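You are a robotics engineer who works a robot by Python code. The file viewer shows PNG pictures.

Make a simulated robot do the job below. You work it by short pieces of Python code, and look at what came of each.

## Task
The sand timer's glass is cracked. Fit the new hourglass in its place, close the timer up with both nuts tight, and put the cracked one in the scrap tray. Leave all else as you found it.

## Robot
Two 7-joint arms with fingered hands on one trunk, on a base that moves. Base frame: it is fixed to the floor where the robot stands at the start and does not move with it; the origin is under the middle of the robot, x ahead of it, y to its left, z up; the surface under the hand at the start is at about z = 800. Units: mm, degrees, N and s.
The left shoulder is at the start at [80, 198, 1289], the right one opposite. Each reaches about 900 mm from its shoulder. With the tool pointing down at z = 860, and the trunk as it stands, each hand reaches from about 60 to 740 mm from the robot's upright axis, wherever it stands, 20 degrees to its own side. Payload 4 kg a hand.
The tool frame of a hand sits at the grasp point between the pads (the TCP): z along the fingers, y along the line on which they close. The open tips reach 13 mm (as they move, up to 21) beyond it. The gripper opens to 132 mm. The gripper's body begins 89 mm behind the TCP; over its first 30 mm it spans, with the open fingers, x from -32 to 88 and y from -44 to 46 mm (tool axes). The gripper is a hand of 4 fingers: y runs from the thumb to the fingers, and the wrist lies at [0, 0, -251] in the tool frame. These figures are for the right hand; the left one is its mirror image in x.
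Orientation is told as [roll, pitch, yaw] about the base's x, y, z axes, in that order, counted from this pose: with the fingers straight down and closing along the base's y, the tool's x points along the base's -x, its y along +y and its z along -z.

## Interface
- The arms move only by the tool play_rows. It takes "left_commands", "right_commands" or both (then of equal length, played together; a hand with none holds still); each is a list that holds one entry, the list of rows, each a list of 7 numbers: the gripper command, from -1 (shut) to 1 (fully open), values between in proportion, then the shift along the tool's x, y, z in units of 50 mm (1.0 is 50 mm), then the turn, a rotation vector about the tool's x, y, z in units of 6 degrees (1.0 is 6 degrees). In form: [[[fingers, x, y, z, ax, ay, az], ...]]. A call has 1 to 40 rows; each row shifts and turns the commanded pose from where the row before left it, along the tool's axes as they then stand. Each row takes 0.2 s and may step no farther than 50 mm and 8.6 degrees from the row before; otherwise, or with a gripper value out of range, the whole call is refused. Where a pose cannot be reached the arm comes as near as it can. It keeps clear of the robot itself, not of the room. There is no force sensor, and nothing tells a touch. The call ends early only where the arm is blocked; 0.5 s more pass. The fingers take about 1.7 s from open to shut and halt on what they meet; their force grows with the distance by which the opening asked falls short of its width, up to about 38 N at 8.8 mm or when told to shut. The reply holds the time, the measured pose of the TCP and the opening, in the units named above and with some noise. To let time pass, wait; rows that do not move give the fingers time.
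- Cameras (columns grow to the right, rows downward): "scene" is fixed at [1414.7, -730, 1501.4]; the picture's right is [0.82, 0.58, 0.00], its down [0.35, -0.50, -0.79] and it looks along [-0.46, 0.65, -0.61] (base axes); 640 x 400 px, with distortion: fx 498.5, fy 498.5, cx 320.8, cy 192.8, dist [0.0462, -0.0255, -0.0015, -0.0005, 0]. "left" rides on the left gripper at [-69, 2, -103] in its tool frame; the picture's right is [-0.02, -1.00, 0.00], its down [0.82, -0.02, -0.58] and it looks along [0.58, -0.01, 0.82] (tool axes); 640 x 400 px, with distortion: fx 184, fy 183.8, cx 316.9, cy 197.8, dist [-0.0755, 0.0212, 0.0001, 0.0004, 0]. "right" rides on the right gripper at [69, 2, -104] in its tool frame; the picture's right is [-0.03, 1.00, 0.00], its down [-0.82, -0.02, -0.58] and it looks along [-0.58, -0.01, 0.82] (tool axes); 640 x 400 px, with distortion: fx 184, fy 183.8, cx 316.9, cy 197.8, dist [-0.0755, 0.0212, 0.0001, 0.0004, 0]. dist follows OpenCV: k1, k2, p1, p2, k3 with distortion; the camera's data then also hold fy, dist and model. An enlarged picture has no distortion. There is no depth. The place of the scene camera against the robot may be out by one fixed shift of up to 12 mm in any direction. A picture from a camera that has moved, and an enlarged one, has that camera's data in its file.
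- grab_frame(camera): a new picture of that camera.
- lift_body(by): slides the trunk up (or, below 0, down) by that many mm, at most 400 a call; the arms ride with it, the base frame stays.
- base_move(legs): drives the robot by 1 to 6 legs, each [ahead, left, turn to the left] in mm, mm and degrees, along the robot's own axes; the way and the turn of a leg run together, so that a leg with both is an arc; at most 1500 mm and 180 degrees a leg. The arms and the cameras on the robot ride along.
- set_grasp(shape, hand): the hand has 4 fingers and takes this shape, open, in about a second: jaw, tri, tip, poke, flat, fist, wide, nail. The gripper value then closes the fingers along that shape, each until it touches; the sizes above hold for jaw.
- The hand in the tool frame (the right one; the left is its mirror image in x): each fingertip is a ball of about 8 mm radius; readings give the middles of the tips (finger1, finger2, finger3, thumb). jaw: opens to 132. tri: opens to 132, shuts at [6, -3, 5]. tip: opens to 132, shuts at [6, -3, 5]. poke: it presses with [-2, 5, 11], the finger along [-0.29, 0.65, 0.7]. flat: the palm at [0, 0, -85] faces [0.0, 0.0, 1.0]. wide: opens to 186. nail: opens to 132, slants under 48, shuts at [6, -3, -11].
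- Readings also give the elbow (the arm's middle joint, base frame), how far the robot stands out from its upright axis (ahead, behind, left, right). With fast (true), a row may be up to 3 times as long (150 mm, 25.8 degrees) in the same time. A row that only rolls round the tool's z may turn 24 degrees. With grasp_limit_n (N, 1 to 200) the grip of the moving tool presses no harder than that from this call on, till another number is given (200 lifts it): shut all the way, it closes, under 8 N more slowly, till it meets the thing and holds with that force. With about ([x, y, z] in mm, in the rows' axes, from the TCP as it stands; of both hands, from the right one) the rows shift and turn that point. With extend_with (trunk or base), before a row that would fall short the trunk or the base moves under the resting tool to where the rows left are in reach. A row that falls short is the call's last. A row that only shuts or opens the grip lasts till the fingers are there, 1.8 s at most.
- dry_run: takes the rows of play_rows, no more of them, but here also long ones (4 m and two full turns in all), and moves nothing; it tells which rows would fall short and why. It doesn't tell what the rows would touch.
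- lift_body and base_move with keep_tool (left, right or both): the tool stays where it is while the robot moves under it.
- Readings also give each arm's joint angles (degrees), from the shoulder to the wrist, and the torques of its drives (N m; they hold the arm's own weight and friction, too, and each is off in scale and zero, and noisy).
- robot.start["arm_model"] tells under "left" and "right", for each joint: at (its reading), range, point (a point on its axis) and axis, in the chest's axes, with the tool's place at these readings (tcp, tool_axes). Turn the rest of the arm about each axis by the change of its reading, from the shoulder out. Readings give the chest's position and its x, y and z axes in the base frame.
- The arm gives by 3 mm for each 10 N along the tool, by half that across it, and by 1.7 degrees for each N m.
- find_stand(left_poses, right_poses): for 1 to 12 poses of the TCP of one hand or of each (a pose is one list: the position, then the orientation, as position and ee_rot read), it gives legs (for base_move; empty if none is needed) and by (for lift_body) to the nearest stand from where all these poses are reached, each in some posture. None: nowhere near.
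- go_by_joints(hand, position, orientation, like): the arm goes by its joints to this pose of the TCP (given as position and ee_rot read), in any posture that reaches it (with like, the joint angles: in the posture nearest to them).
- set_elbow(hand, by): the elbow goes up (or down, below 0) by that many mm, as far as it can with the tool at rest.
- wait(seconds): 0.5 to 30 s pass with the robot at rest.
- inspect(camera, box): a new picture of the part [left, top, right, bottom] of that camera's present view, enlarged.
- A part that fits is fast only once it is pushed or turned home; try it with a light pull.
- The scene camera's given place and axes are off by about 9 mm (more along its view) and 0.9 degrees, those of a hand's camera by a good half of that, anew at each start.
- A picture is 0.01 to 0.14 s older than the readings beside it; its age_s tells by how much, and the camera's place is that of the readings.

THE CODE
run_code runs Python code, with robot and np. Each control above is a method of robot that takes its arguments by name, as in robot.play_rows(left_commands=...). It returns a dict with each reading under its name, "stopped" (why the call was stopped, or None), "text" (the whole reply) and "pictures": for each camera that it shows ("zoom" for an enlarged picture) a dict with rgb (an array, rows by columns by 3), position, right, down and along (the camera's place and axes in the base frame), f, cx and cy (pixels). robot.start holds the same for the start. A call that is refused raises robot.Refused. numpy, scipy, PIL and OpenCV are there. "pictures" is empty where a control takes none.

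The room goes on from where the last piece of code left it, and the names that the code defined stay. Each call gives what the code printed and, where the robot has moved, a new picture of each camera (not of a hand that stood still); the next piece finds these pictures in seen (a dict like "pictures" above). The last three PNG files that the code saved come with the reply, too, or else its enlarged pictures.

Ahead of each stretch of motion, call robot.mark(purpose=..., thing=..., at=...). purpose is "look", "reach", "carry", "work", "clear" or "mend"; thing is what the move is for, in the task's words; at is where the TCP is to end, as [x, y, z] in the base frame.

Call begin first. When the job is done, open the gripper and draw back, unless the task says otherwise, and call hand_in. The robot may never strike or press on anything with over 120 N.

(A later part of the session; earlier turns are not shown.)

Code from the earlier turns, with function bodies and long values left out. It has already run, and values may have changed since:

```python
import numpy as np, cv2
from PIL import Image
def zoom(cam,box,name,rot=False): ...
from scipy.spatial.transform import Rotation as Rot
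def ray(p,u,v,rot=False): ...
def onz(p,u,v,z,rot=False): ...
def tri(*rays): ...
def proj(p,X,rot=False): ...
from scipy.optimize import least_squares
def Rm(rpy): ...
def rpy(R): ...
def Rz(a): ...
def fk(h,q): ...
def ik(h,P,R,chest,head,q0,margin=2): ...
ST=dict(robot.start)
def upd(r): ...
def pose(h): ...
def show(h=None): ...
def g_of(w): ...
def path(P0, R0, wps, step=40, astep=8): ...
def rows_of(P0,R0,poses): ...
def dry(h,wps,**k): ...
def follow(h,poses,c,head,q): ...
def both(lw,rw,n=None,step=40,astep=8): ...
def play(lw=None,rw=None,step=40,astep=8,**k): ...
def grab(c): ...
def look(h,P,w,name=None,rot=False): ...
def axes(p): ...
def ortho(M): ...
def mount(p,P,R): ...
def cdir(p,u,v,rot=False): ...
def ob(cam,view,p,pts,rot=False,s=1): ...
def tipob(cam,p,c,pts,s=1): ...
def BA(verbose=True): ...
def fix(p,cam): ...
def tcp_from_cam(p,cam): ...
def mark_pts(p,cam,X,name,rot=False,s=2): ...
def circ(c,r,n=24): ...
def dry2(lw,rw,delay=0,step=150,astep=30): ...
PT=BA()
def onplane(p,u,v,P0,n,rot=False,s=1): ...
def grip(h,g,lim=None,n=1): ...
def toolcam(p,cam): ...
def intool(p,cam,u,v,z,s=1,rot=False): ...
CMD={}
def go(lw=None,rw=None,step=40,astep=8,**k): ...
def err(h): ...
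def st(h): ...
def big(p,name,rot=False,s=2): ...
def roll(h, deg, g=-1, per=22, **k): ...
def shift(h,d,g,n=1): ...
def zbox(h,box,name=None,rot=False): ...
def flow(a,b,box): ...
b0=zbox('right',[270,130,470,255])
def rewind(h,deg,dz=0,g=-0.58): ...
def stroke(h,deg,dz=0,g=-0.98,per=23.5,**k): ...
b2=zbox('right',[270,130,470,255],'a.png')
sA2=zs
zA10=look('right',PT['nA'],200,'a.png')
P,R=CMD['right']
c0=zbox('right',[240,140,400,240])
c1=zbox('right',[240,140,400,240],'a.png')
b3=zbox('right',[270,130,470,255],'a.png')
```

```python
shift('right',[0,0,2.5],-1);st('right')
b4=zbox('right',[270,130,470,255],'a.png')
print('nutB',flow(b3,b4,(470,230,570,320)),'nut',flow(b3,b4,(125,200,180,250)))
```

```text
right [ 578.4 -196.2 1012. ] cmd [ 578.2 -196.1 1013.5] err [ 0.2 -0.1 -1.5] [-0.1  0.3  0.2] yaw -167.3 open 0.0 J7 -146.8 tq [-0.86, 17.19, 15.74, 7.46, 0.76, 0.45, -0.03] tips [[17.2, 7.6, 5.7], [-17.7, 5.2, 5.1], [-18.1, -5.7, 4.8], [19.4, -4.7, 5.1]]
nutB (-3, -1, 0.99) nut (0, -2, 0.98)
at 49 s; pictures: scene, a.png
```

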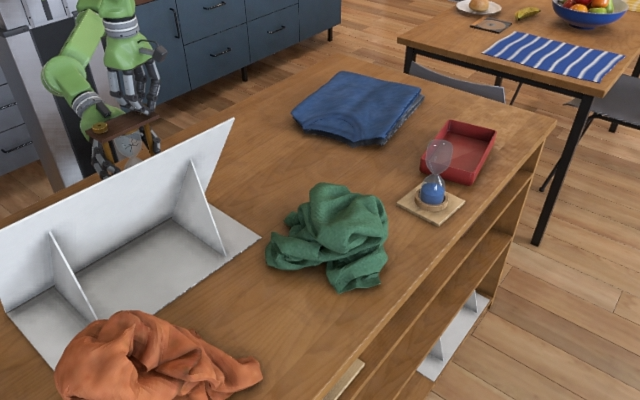

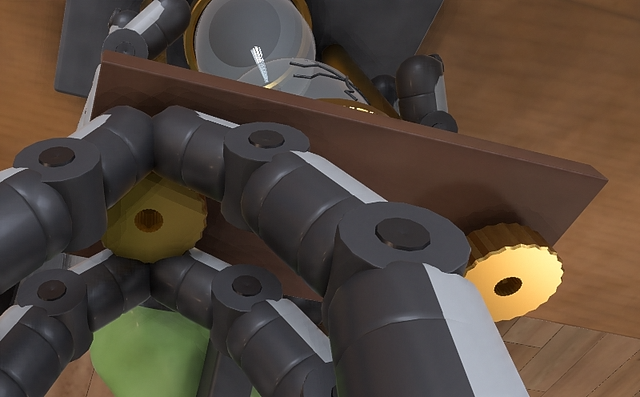

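```python
rewind('right',-327.5,-4,g=-0.66);st('right')
zA12=look('right',PT['nA'],160,'a.png')
sA3=look('scene',[578,-215,1005],100,'b.png')
def subflow(a,b,box,s=4):
    x0,y0,x1,y1=[s*v for v in box]
    A,B=[cv2.resize(cv2.cvtColor(p['rgb'],cv2.COLOR_RGB2GRAY),None,fx=s,fy=s,interpolation=cv2.INTER_CUBIC).astype(np.float32) for p in (a,b)]
    pad=30*s;X0=max(0,x0-pad);Y0=max(0,y0-pad)
    m=cv2.matchTemplate(B[Y0:y1+pad,X0:x1+pad],A[y0:y1,x0:x1],cv2.TM_CCOEFF_NORMED);_,mx,_,l=cv2.minMaxLoc(m);return (l[0]+X0-x0)/s,(l[1]+Y0-y0)/s,round(mx,2)
print(subflow(sA2,sA3,(345,150,385,200)), proj(sA3,[[578,-196,1006],[578,-196,1016]]))
```

```text
right [ 578.3 -195.1 1010.1] cmd [ 578.2 -196.1 1009.5] err [0.1 1.  0.6] [ 0.   0.  -0.3] yaw -135.3 open 22.1 J7 157.1 tq [0.16, 15.33, 12.45, 5.17, 0.08, 0.11, -0.1] tips [[17.6, 18.8, 5.0], [-17.5, 19.8, 4.9], [-18.2, -18.5, 5.1], [18.0, -19.1, 6.0]]
(4.5, -0.75, 0.62) [[370.1 176.2]
 [363.2 148.4]]
at 53 s; pictures: scene, right, a.png, b.png
```

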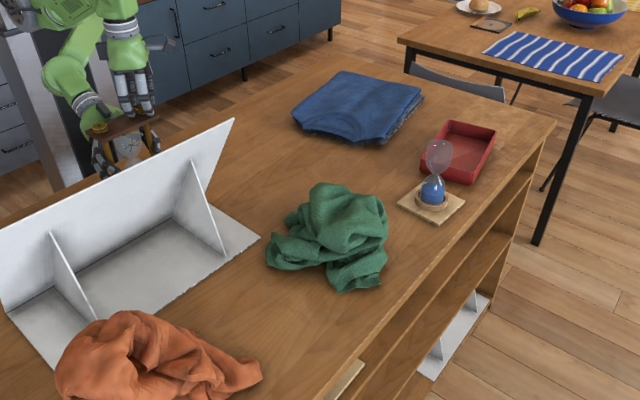

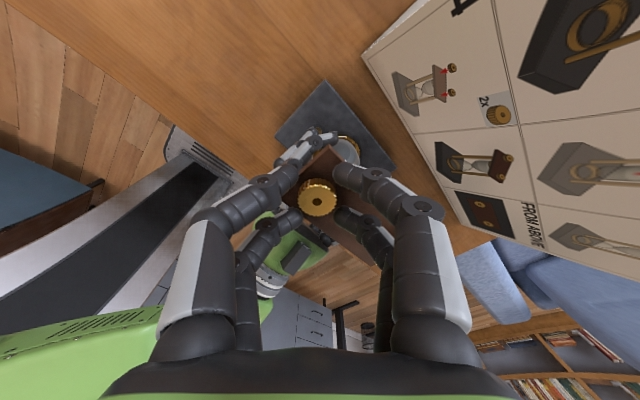

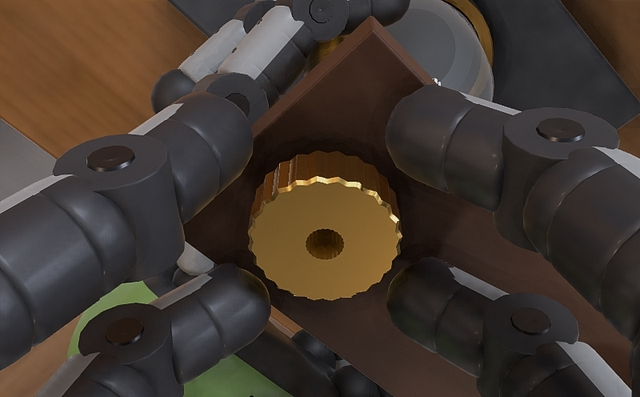

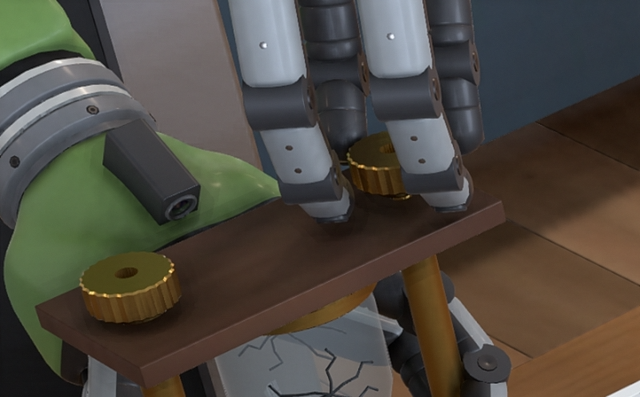

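```python
def unscrew_cycle(tbox,zb=[270,130,470,255],lift=3.4):
    stroke('right',327.5,0,g=-1,grasp_limit_n=10)
    a=zbox('right',zb);t0=np.array(ST['right_joint torques'])
    shift('right',[0,0,lift],-1)
    b=zbox('right',zb,'a.png');t1=np.array(ST['right_joint torques'])
    fl=subflow(a,b,tbox);print('flow',fl,'dtq',(t1-t0)[1:4],'tq',t1[1:4],'z',ST['right_position'][2],'cmd',CMD['right'][0][2],'tips y',[t[1] for t in ST['right_fingertips']],'J7',ST['right_joint angles'][6])
    return fl,a,b
for i in range(2):
    fl,a,b=unscrew_cycle((470,225,570,315))
    if fl[1]<-6 or fl[2]<0.8 or ST['stopped']: print('free?');break
    if i==0: rewind('right',-327.5,-2.3,g=-0.66)
zs=look('scene',[578,-215,1005],100,'b.png')
```

```text
flow (-3.5, -0.75, 1.0) dtq [3.3 3.  1.5] tq [17.9 15.9  7.3] z 1011.4 cmd 1012.9 tips y [5.5, 1.5, -4.8, -2.0] J7 -145.9
flow (-5.0, -6.0, 0.99) dtq [ 0.2  0.2 -0.2] tq [15.5 13.2  5.2] z 1015.1 cmd 1014.0 tips y [4.9, 6.3, -4.9, -1.0] J7 -146.3
at 67 s; pictures: scene, right, a.png, b.png
```

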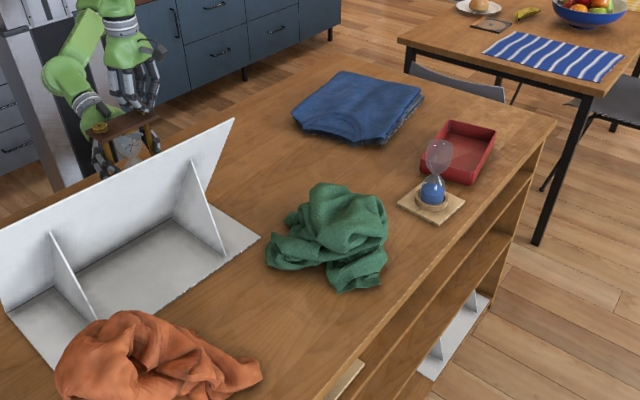

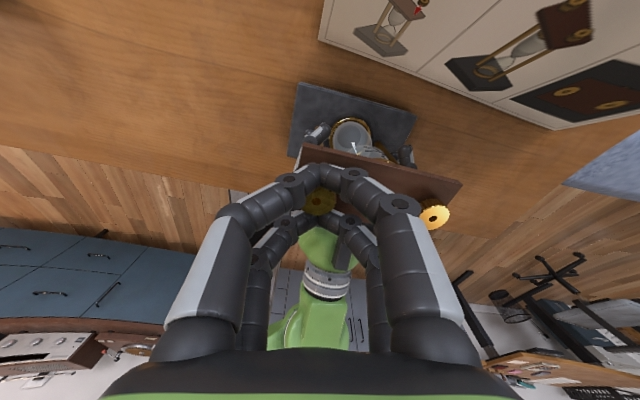

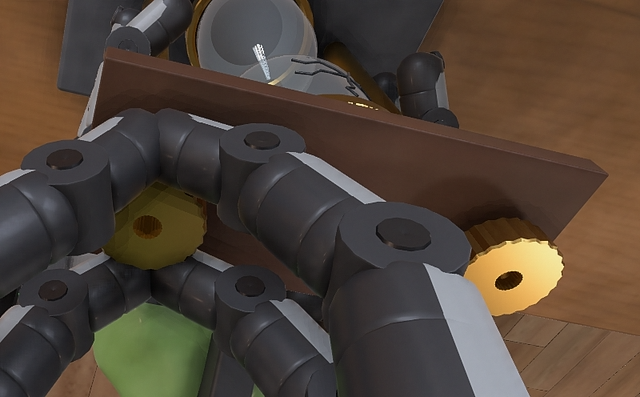

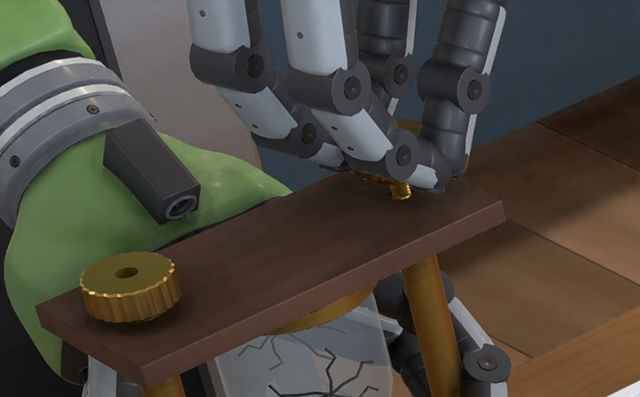

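```python
robot.mark(purpose='carry',thing='left nut, to the table',at=[560,-440,817])
P,R=CMD['right']
yw=lambda a:Rm([0,0,a])
go(rw=[(P+[0,0,8],R,-1,1),(P+[0,0,26],R,-1,1)])
zA13=look('right',CMD['right'][0],200,'a.png');sA4=look('scene',[578,-215,1005],100,'b.png');st('right')
go(rw=[([568,-340,1042],yw(158),-1),([561,-430,1000],yw(133),-1),([560,-440,870],yw(100),-1),([560,-440,830],yw(90),-1,2)],astep=8.5);st('right')
zA14=look('right',CMD['right'][0],160,'c.png')
```

```text
right [ 576.9 -195.3 1041.7] cmd [ 578.2 -196.1 1040. ] err [-1.3  0.8  1.7] [ 0.1  0.3 -0.2] yaw -167.7 open 0.0 J7 -148.7 tq [1.0, 15.42, 12.79, 5.17, 0.08, 0.06, -0.13] tips [[17.8, 3.1, 4.3], [-18.2, 6.3, 4.6], [-18.5, -6.2, 5.0], [19.0, -1.9, 4.2]]
right [ 561.3 -442.   829.9] cmd [ 560. -440.  830.] err [ 1.3 -2.  -0.1] [ 0.1  0.3 -0.2] yaw 89.8 open 0.0 J7 -54.9 tq [0.62, 17.98, 12.71, 5.42, 0.07, 0.02, -0.14] tips [[18.4, 3.6, 3.5], [-18.2, 6.3, 4.6], [-17.5, -5.1, 4.8], [19.3, -2.5, 3.2]]
at 72 s; pictures: scene, right, a.png, b.png, c.png
```

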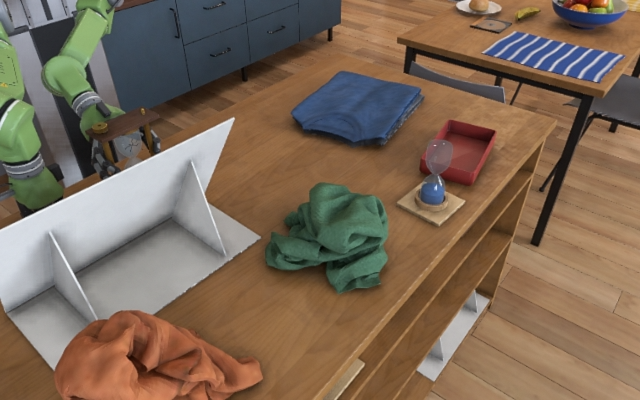

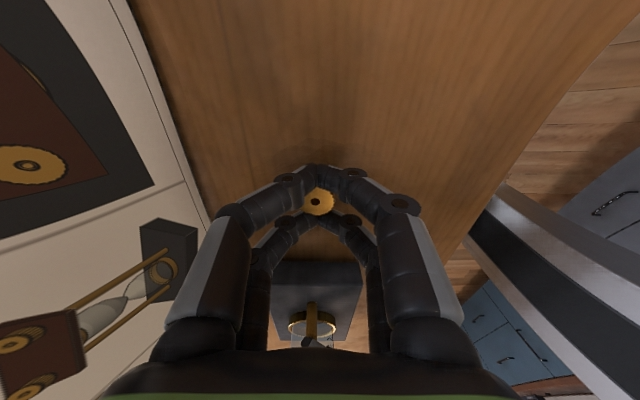

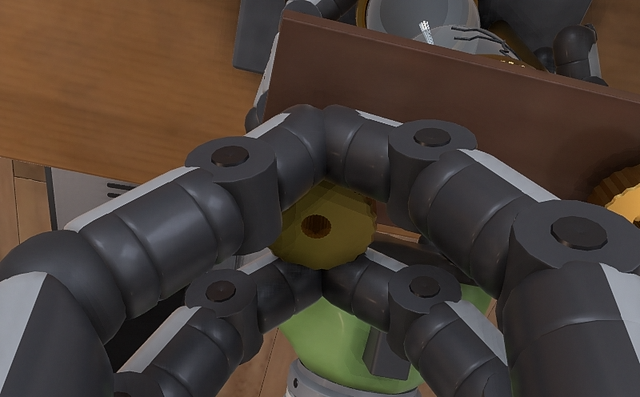

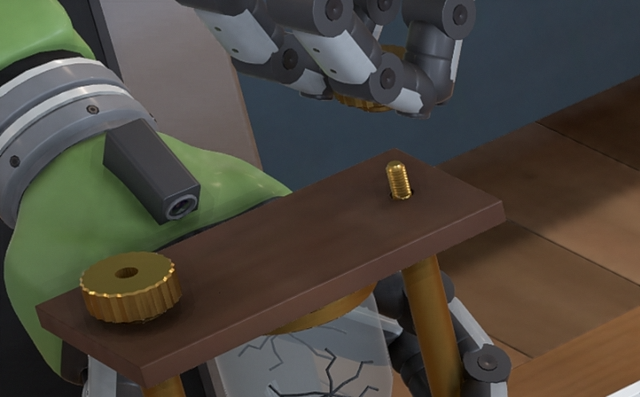

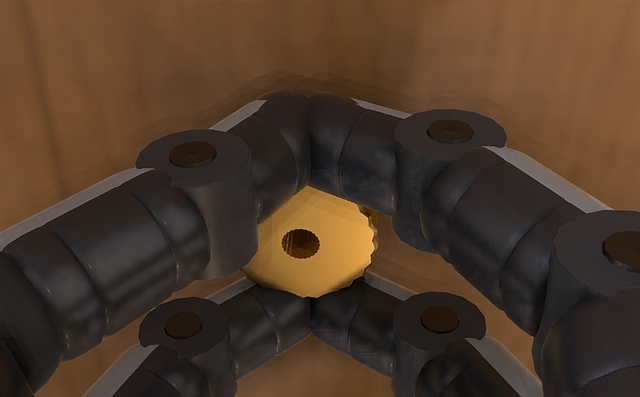

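```python
go(rw=[([560,-440,820],yw(90),-1,1),([560,-440,816],yw(90),-1,1)]);st('right')
zA15=look('right',CMD['right'][0],160,'a.png')
```

```text
right [ 560.3 -439.7  817.5] cmd [ 560. -440.  816.] err [0.3 0.3 1.5] [ 0.   0.2 -0.1] yaw 89.9 open 0.0 J7 -53.3 tq [0.75, 18.54, 12.2, 4.96, 0.17, -0.11, -0.08] tips [[18.4, 3.6, 3.5], [-18.2, 6.3, 4.6], [-17.5, -5.1, 4.8], [19.3, -2.5, 3.2]]
at 72 s; pictures: scene, right, a.png
```

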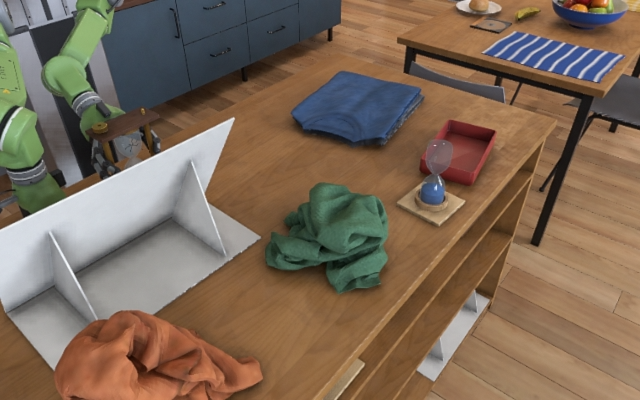

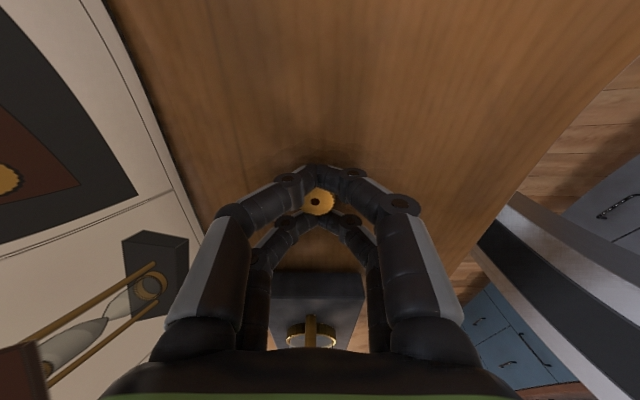

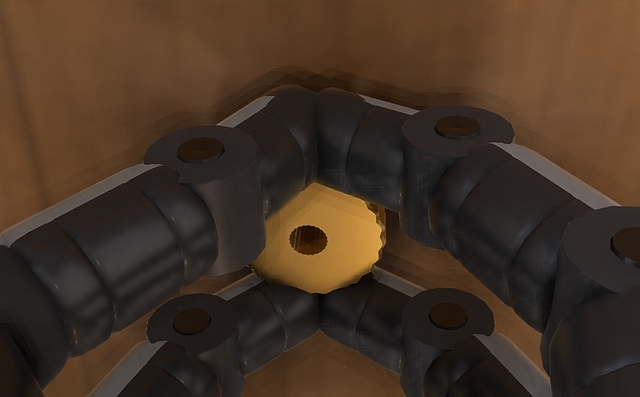

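```python
go(rw=[([560,-440,814],yw(90),-1,1)]);st('right')
robot.mark(purpose='clear',thing='left nut',at=[560,-440,850])
grip('right',-0.6);st('right')
zA16=look('right',CMD['right'][0],160,'a.png')
```

```text
right [ 561.4 -439.8  814.8] cmd [ 560. -440.  814.] err [1.4 0.2 0.8] [ 0.   0.2 -0.1] yaw 89.9 open 0.0 J7 -53.1 tq [0.4, 17.42, 12.05, 5.05, 0.11, 0.04, -0.07] tips [[18.4, 3.6, 3.5], [-18.2, 6.3, 4.6], [-17.5, -5.1, 4.8], [19.3, -2.5, 3.2]]
right [ 560.6 -440.2  815.6] cmd [ 560. -440.  814.] err [ 0.6 -0.2  1.6] [ 0.   0.2 -0.1] yaw 89.9 open 22.3 J7 -53.1 tq [0.49, 18.78, 11.63, 4.87, 0.15, -0.09, -0.08] tips [[18.4, 15.9, 4.1], [-18.2, 15.6, 4.5], [-17.3, -16.4, 3.8], [19.6, -18.0, 3.4]]
at 75 s; pictures: scene, right, a.png
```

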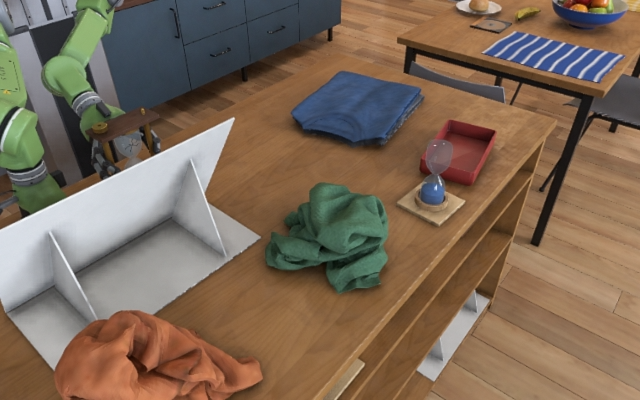

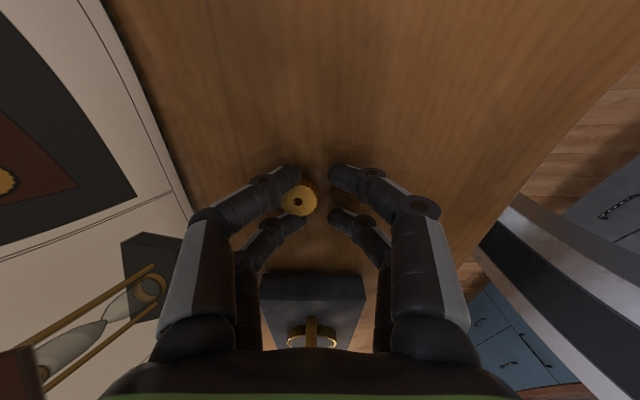

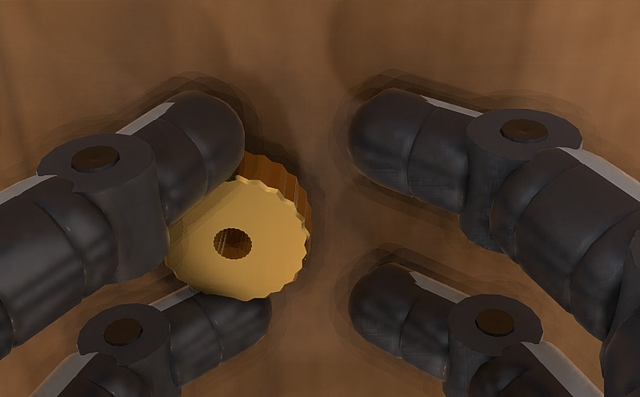

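```python
upd(robot.wait(seconds=1));st('right')
zA17=zbox('right',[250,150,370,240]);big(zA17,'a.png')
```

```text
right [ 560.6 -440.1  815.6] cmd [ 560. -440.  814.] err [ 0.6 -0.1  1.6] [ 0.   0.2 -0.1] yaw 89.9 open 24.9 J7 -53.1 tq [0.45, 18.33, 11.42, 4.73, 0.11, -0.02, -0.05] tips [[18.1, 18.8, 4.1], [-18.0, 20.0, 5.0], [-17.9, -19.6, 4.7], [19.2, -20.5, 4.2]]
at 76 s; pictures: scene, a.png
```

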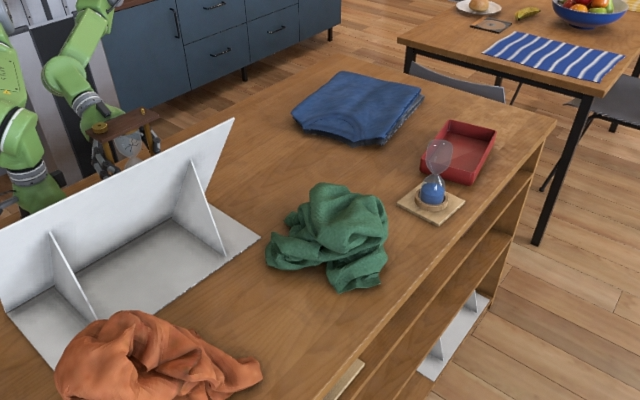

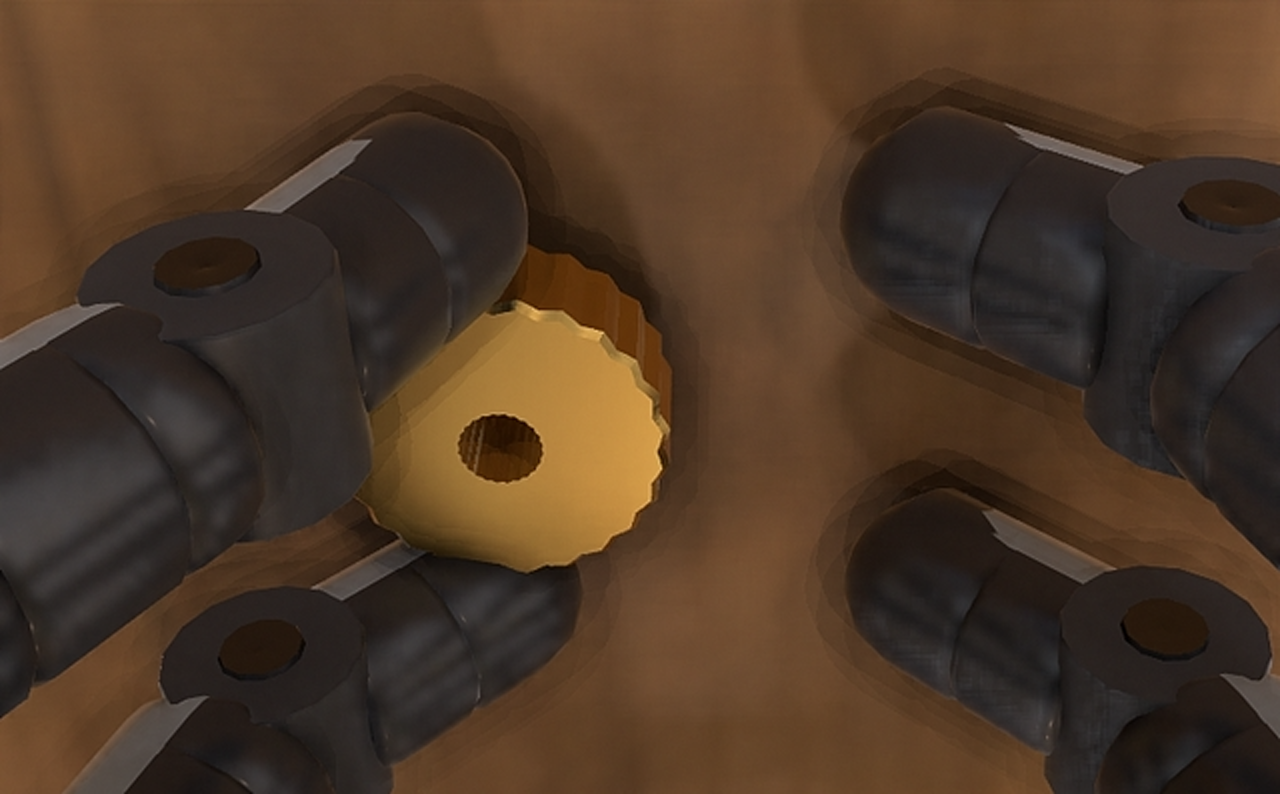

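```python
print('hole',intool(zA16,'right',233,243,0),intool(zA17,'right',500,448,0,2))
robot.mark(purpose='mend',thing='left nut, wedged between two fingers',at=[560,-440,813])
go(rw=[([560,-440,811.5],yw(90),-0.6,1)]);st('right')
grip('right',g_of(52));st('right')
zA18=zbox('right',[220,140,380,240]);big(zA18,'a.png')
```

```text
hole [  0.5 -13.1   0. ] [  1.4 -16.    0. ]
right [ 560.8 -439.4  814.9] cmd [ 560.  -440.   811.5] err [0.8 0.6 3.4] [-0.1  0.   0. ] yaw 90.0 open 25.0 J7 -53.1 tq [1.47, 16.27, 10.59, 3.88, -0.1, -0.03, -0.05] tips [[18.1, 18.8, 4.1], [-18.0, 20.0, 5.0], [-17.9, -19.6, 4.7], [19.2, -20.5, 4.2]]
right [ 561.3 -439.4  813.6] cmd [ 560.  -440.   811.5] err [1.3 0.6 2.1] [-0.1  0.1 -0. ] yaw 90.0 open 44.3 J7 -53.0 tq [0.24, 18.39, 11.61, 4.82, 0.2, -0.08, -0.01] tips [[18.3, 24.3, 3.3], [-17.9, 24.0, 2.8], [-17.6, -26.4, 2.7], [18.4, -28.6, 3.6]]
at 78 s; pictures: scene, right, a.png
```

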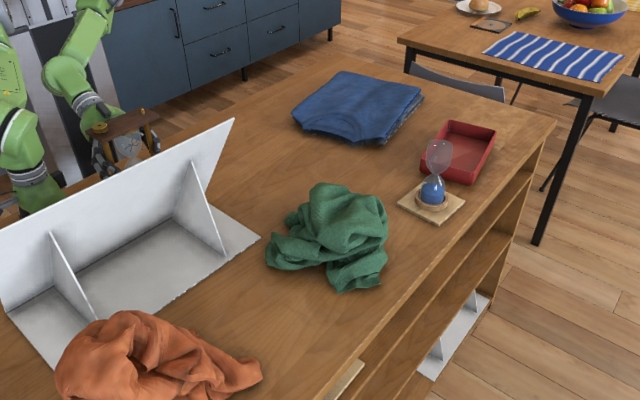

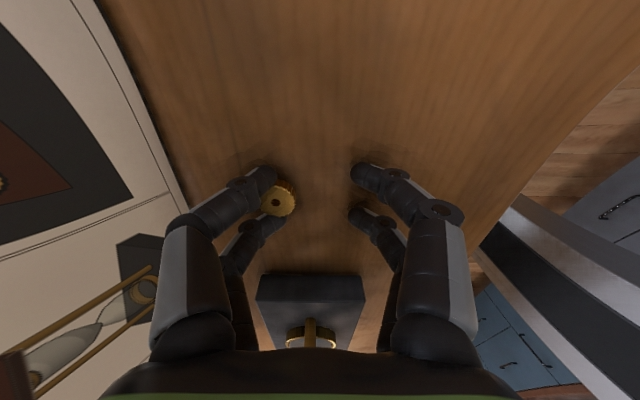

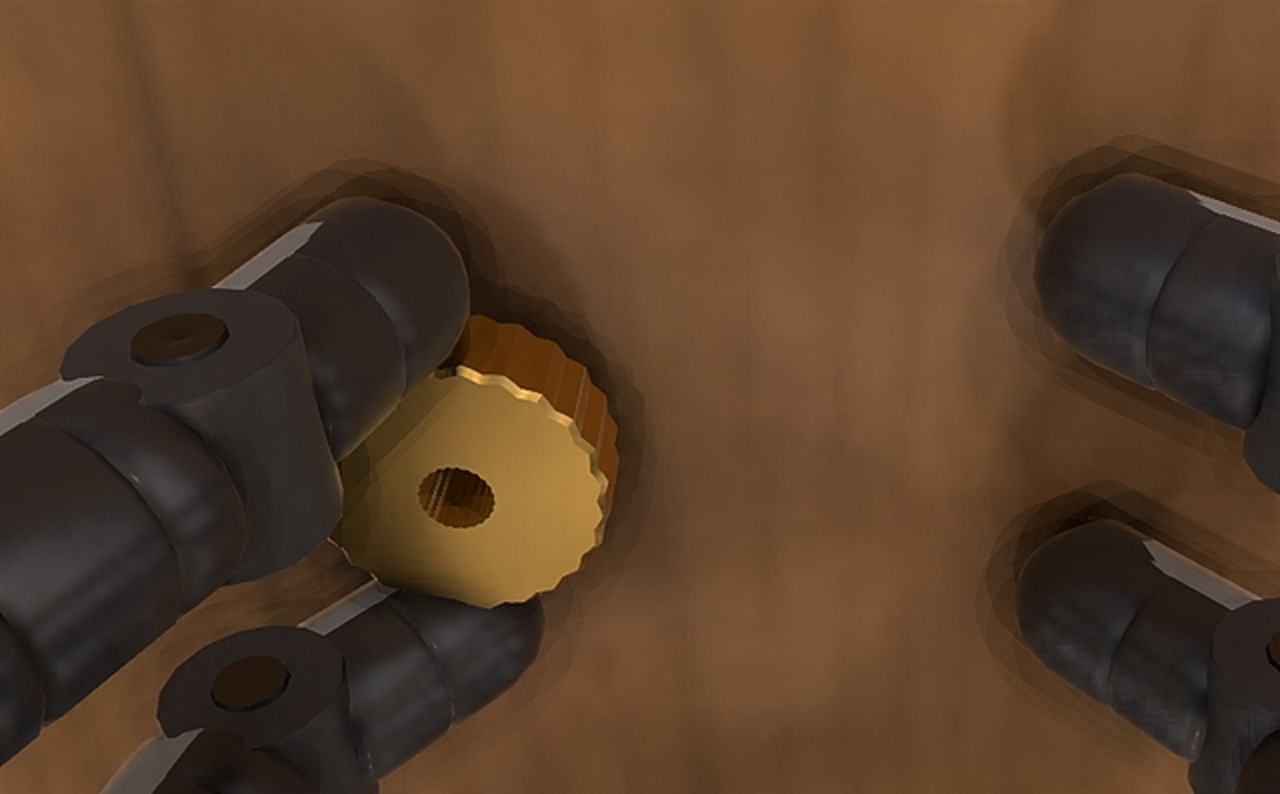

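```python
st('right')
zA19=zbox('right',[235,165,325,225])
def nutdraw(p,c,tilt,name,h=10,s=2,cam='right'):
    T=Rot.from_rotvec(np.radians(tilt)).as_matrix();im=cv2.resize(p['rgb'],None,fx=s,fy=s,interpolation=cv2.INTER_CUBIC)
    X=[np.array(c)+T@q for q in circ([0,0,0],13.6,48)+circ([0,0,h],13.6,48)+circ([0,0,0],3.3,12)]
    for i,(u,v) in enumerate(proj(toolcam(p,cam),np.array(X))):cv2.circle(im,(int((u+.5)*s),int((v+.5)*s)),2,(0,255,0) if i<48 or i>95 else (0,255,255),-1)
    Image.fromarray(im).save(name)
c=intool(zA18,'right',457,497,0,2);print(c)
nutdraw(zA19,c,[0,0,0],'a.png')
```

```text
right [ 561.3 -439.4  813.6] cmd [ 560.  -440.   811.5] err [1.3 0.6 2.1] [-0.1  0.1 -0. ] yaw 90.0 open 44.3 J7 -53.0 tq [0.24, 18.39, 11.61, 4.82, 0.2, -0.08, -0.01] tips [[18.3, 24.3, 3.3], [-17.9, 24.0, 2.8], [-17.6, -26.4, 2.7], [18.4, -28.6, 3.6]]
[  0.3 -28.8   0. ]
at 78 s; pictures: a.png
```

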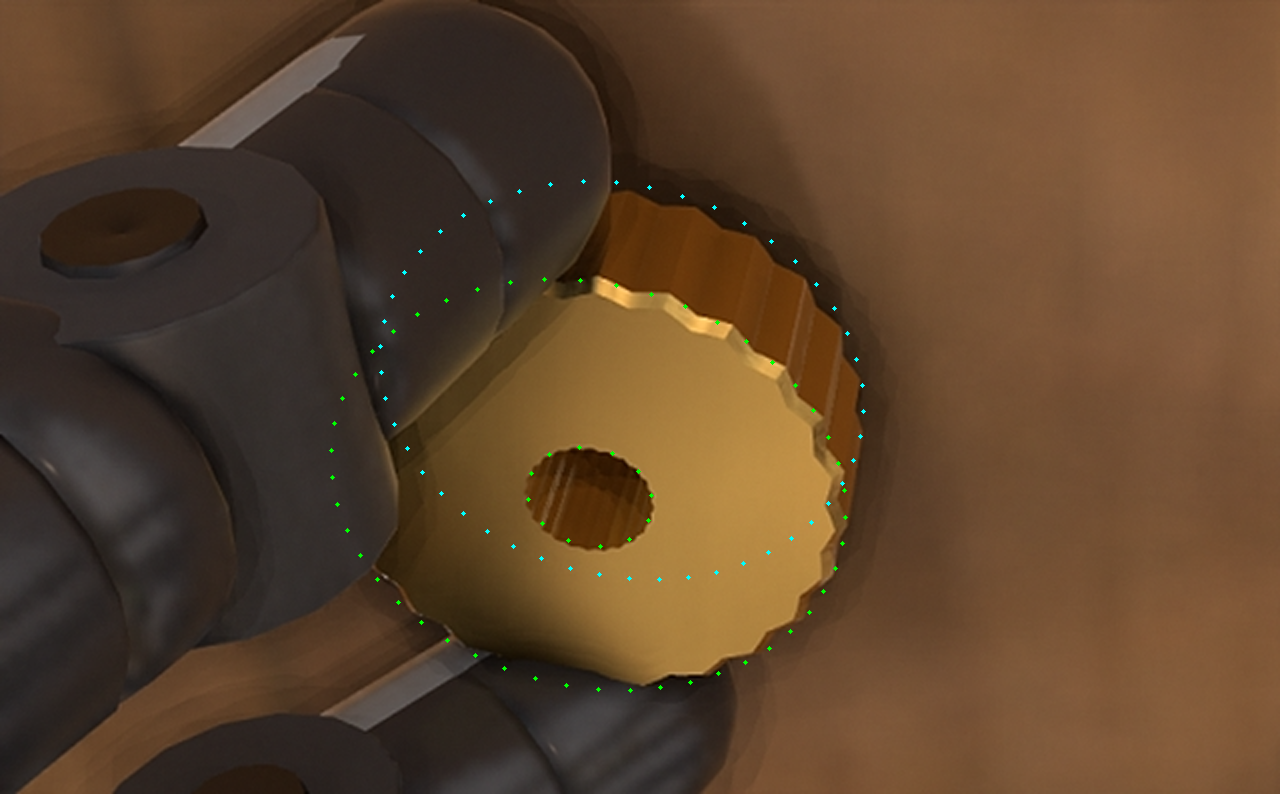

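```python
G=g_of(52)
go(rw=[([560,-440,820],yw(90),G,1)]);st('right')
zA20=zbox('right',[235,165,325,225]);nutdraw(zA20,c,[0,0,0],'a.png')
```

```text
right [ 560.6 -439.5  822. ] cmd [ 560. -440.  820.] err [0.6 0.5 2. ] [-0.1  0.1 -0. ] yaw 90.0 open 49.0 J7 -53.9 tq [1.34, 18.37, 12.38, 4.76, 0.19, -0.03, -0.08] tips [[17.5, 32.2, 4.6], [-17.6, 32.4, 5.9], [-17.8, -32.4, 5.0], [19.9, -32.6, 4.6]]
at 79 s; pictures: scene, right, a.png
```

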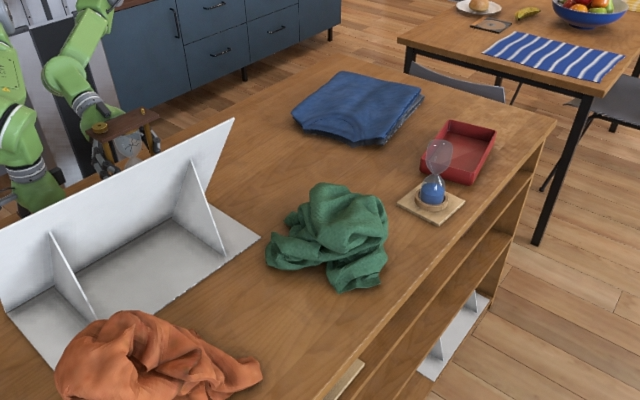

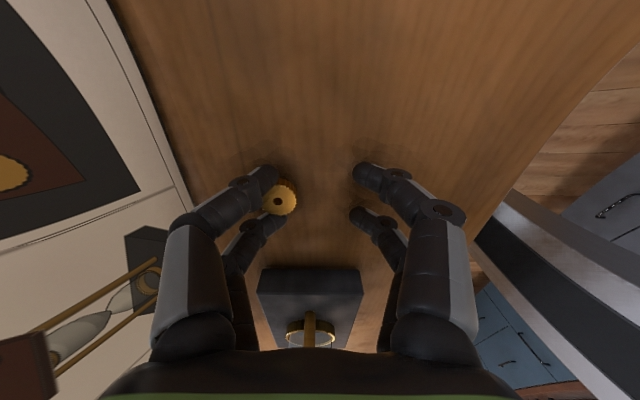

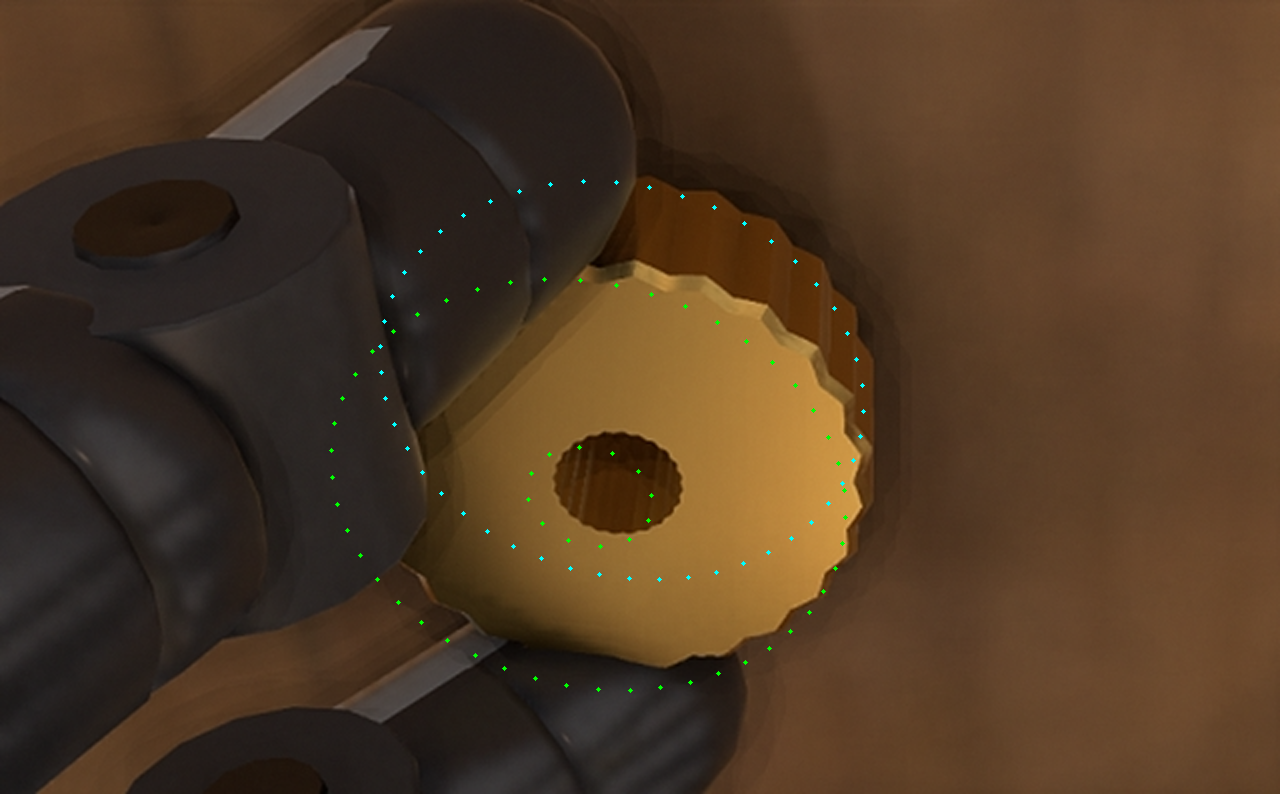

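```python
def fitnut(p,hole,top,bot,s=2,cam='right',r=13.65,h=9.3,z0=1):
    t=toolcam(p,cam);rr=lambda uv:ray(t,(uv[0]+.5)/s-.5,(uv[1]+.5)/s-.5)
    c0=intool(p,cam,*hole,z0,s)
    def f(x):
        c=x[:3];n=Rot.from_rotvec(np.radians([x[3],x[4],0])).as_matrix()[:,2];res=[]
        def hit(uv,cc):
            o,d=rr(uv);return o+d*((cc-o)@n)/(d@n)-cc
        res+=list(2*hit(hole,c))
        res+=[np.linalg.norm(hit(uv,c))-r for uv in top]+[np.linalg.norm(hit(uv,c+h*n))-r for uv in bot]
        return np.r_[res,x[3]*.005,x[4]*.005]
    s_=least_squares(f,np.r_[c0,0,0]);return s_.x,np.abs(s_.fun).max()
x,e=fitnut(zA20,(617,482),[(636,262),(770,305),(861,465),(862,505),(850,557),(778,631),(667,667),(432,600)],[(648,177),(716,192),(779,220),(824,259),(857,306),(873,357)]);print(x,e)
x1,e=fitnut(zA19,(590,498),[(597,278),(730,324),(843,480),(846,528),(831,579),(719,672),(643,686),(412,614)],[(632,192),(697,208),(761,240),(808,279),(842,326),(861,380)]);print(x1,e)
nutdraw(zA20,x[:3],[x[3],x[4],0],'a.png',h=9.3)
```

```text
[  0.  -27.8   2.    4.1   0. ] 0.45558029232683317
[  0.2 -28.8   0.1   0.5   0.2] 0.1970924402114232
at 79 s; pictures: a.png
```

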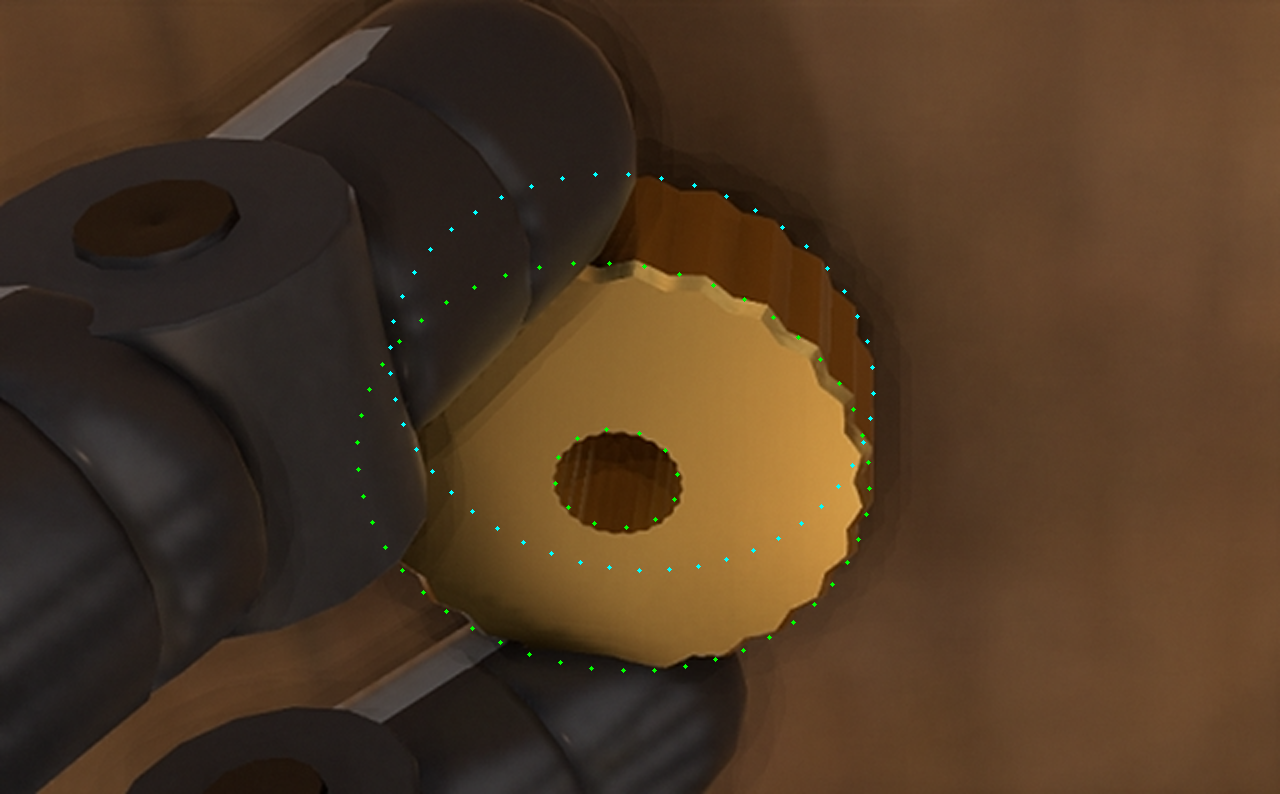

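```python
CMD['right']=(CMD['right'][0]+[0,0,1.0],CMD['right'][1])
def Rx(a): return Rot.from_euler('x',a,degrees=True).as_matrix()
def Ry(a): return Rot.from_euler('y',a,degrees=True).as_matrix()
Rn=yw(0)@Rx(-4);nb=np.array([0,-28.8,16.])
SA=np.array([578.2,-196.1,1003.2])
Pt=SA+[0,0,9]-Rn@nb;print(Pt)
robot.mark(purpose='mend',thing='left nut: set it on its stud to free it from the fingers',at=[float(v) for v in Pt-[0,0,14]])
go(rw=[([560,-435,900],yw(75),G),([562,-410,1030],yw(48),G),([570,-300,1045],yw(24),G),(Pt+[0,0,12],Rn,G),(Pt,Rn,G)]);st('right')
zA21=zbox('right',[215,120,375,240]);mark_pts(zA21,'right',[SA,SA-[0,0,11],PT['pNL'],PT['pFL']],'a.png')
zs=look('scene',[578,-205,1012],80);big(zs,'b.png')
zA22=zbox('right',[235,165,325,225]);nutdraw(zA22,x[:3],[x[3],x[4],0],'c.png',h=9.3)
```

```text
[ 578.2 -168.5 1030.2]
right [ 577.9 -169.  1030.7] cmd [ 578.2 -168.5 1030.2] err [-0.3 -0.5  0.5] [ 0.1  0.2 -0. ] yaw 0.0 open 51.1 J7 31.4 tq [0.92, 16.16, 12.69, 5.67, 0.25, -0.04, -0.07] tips [[17.4, 32.9, 5.2], [-17.6, 32.7, 5.1], [-17.8, -32.4, 5.0], [19.2, -33.6, 4.7]]
at 83 s; pictures: scene, right, a.png, b.png, c.png
```

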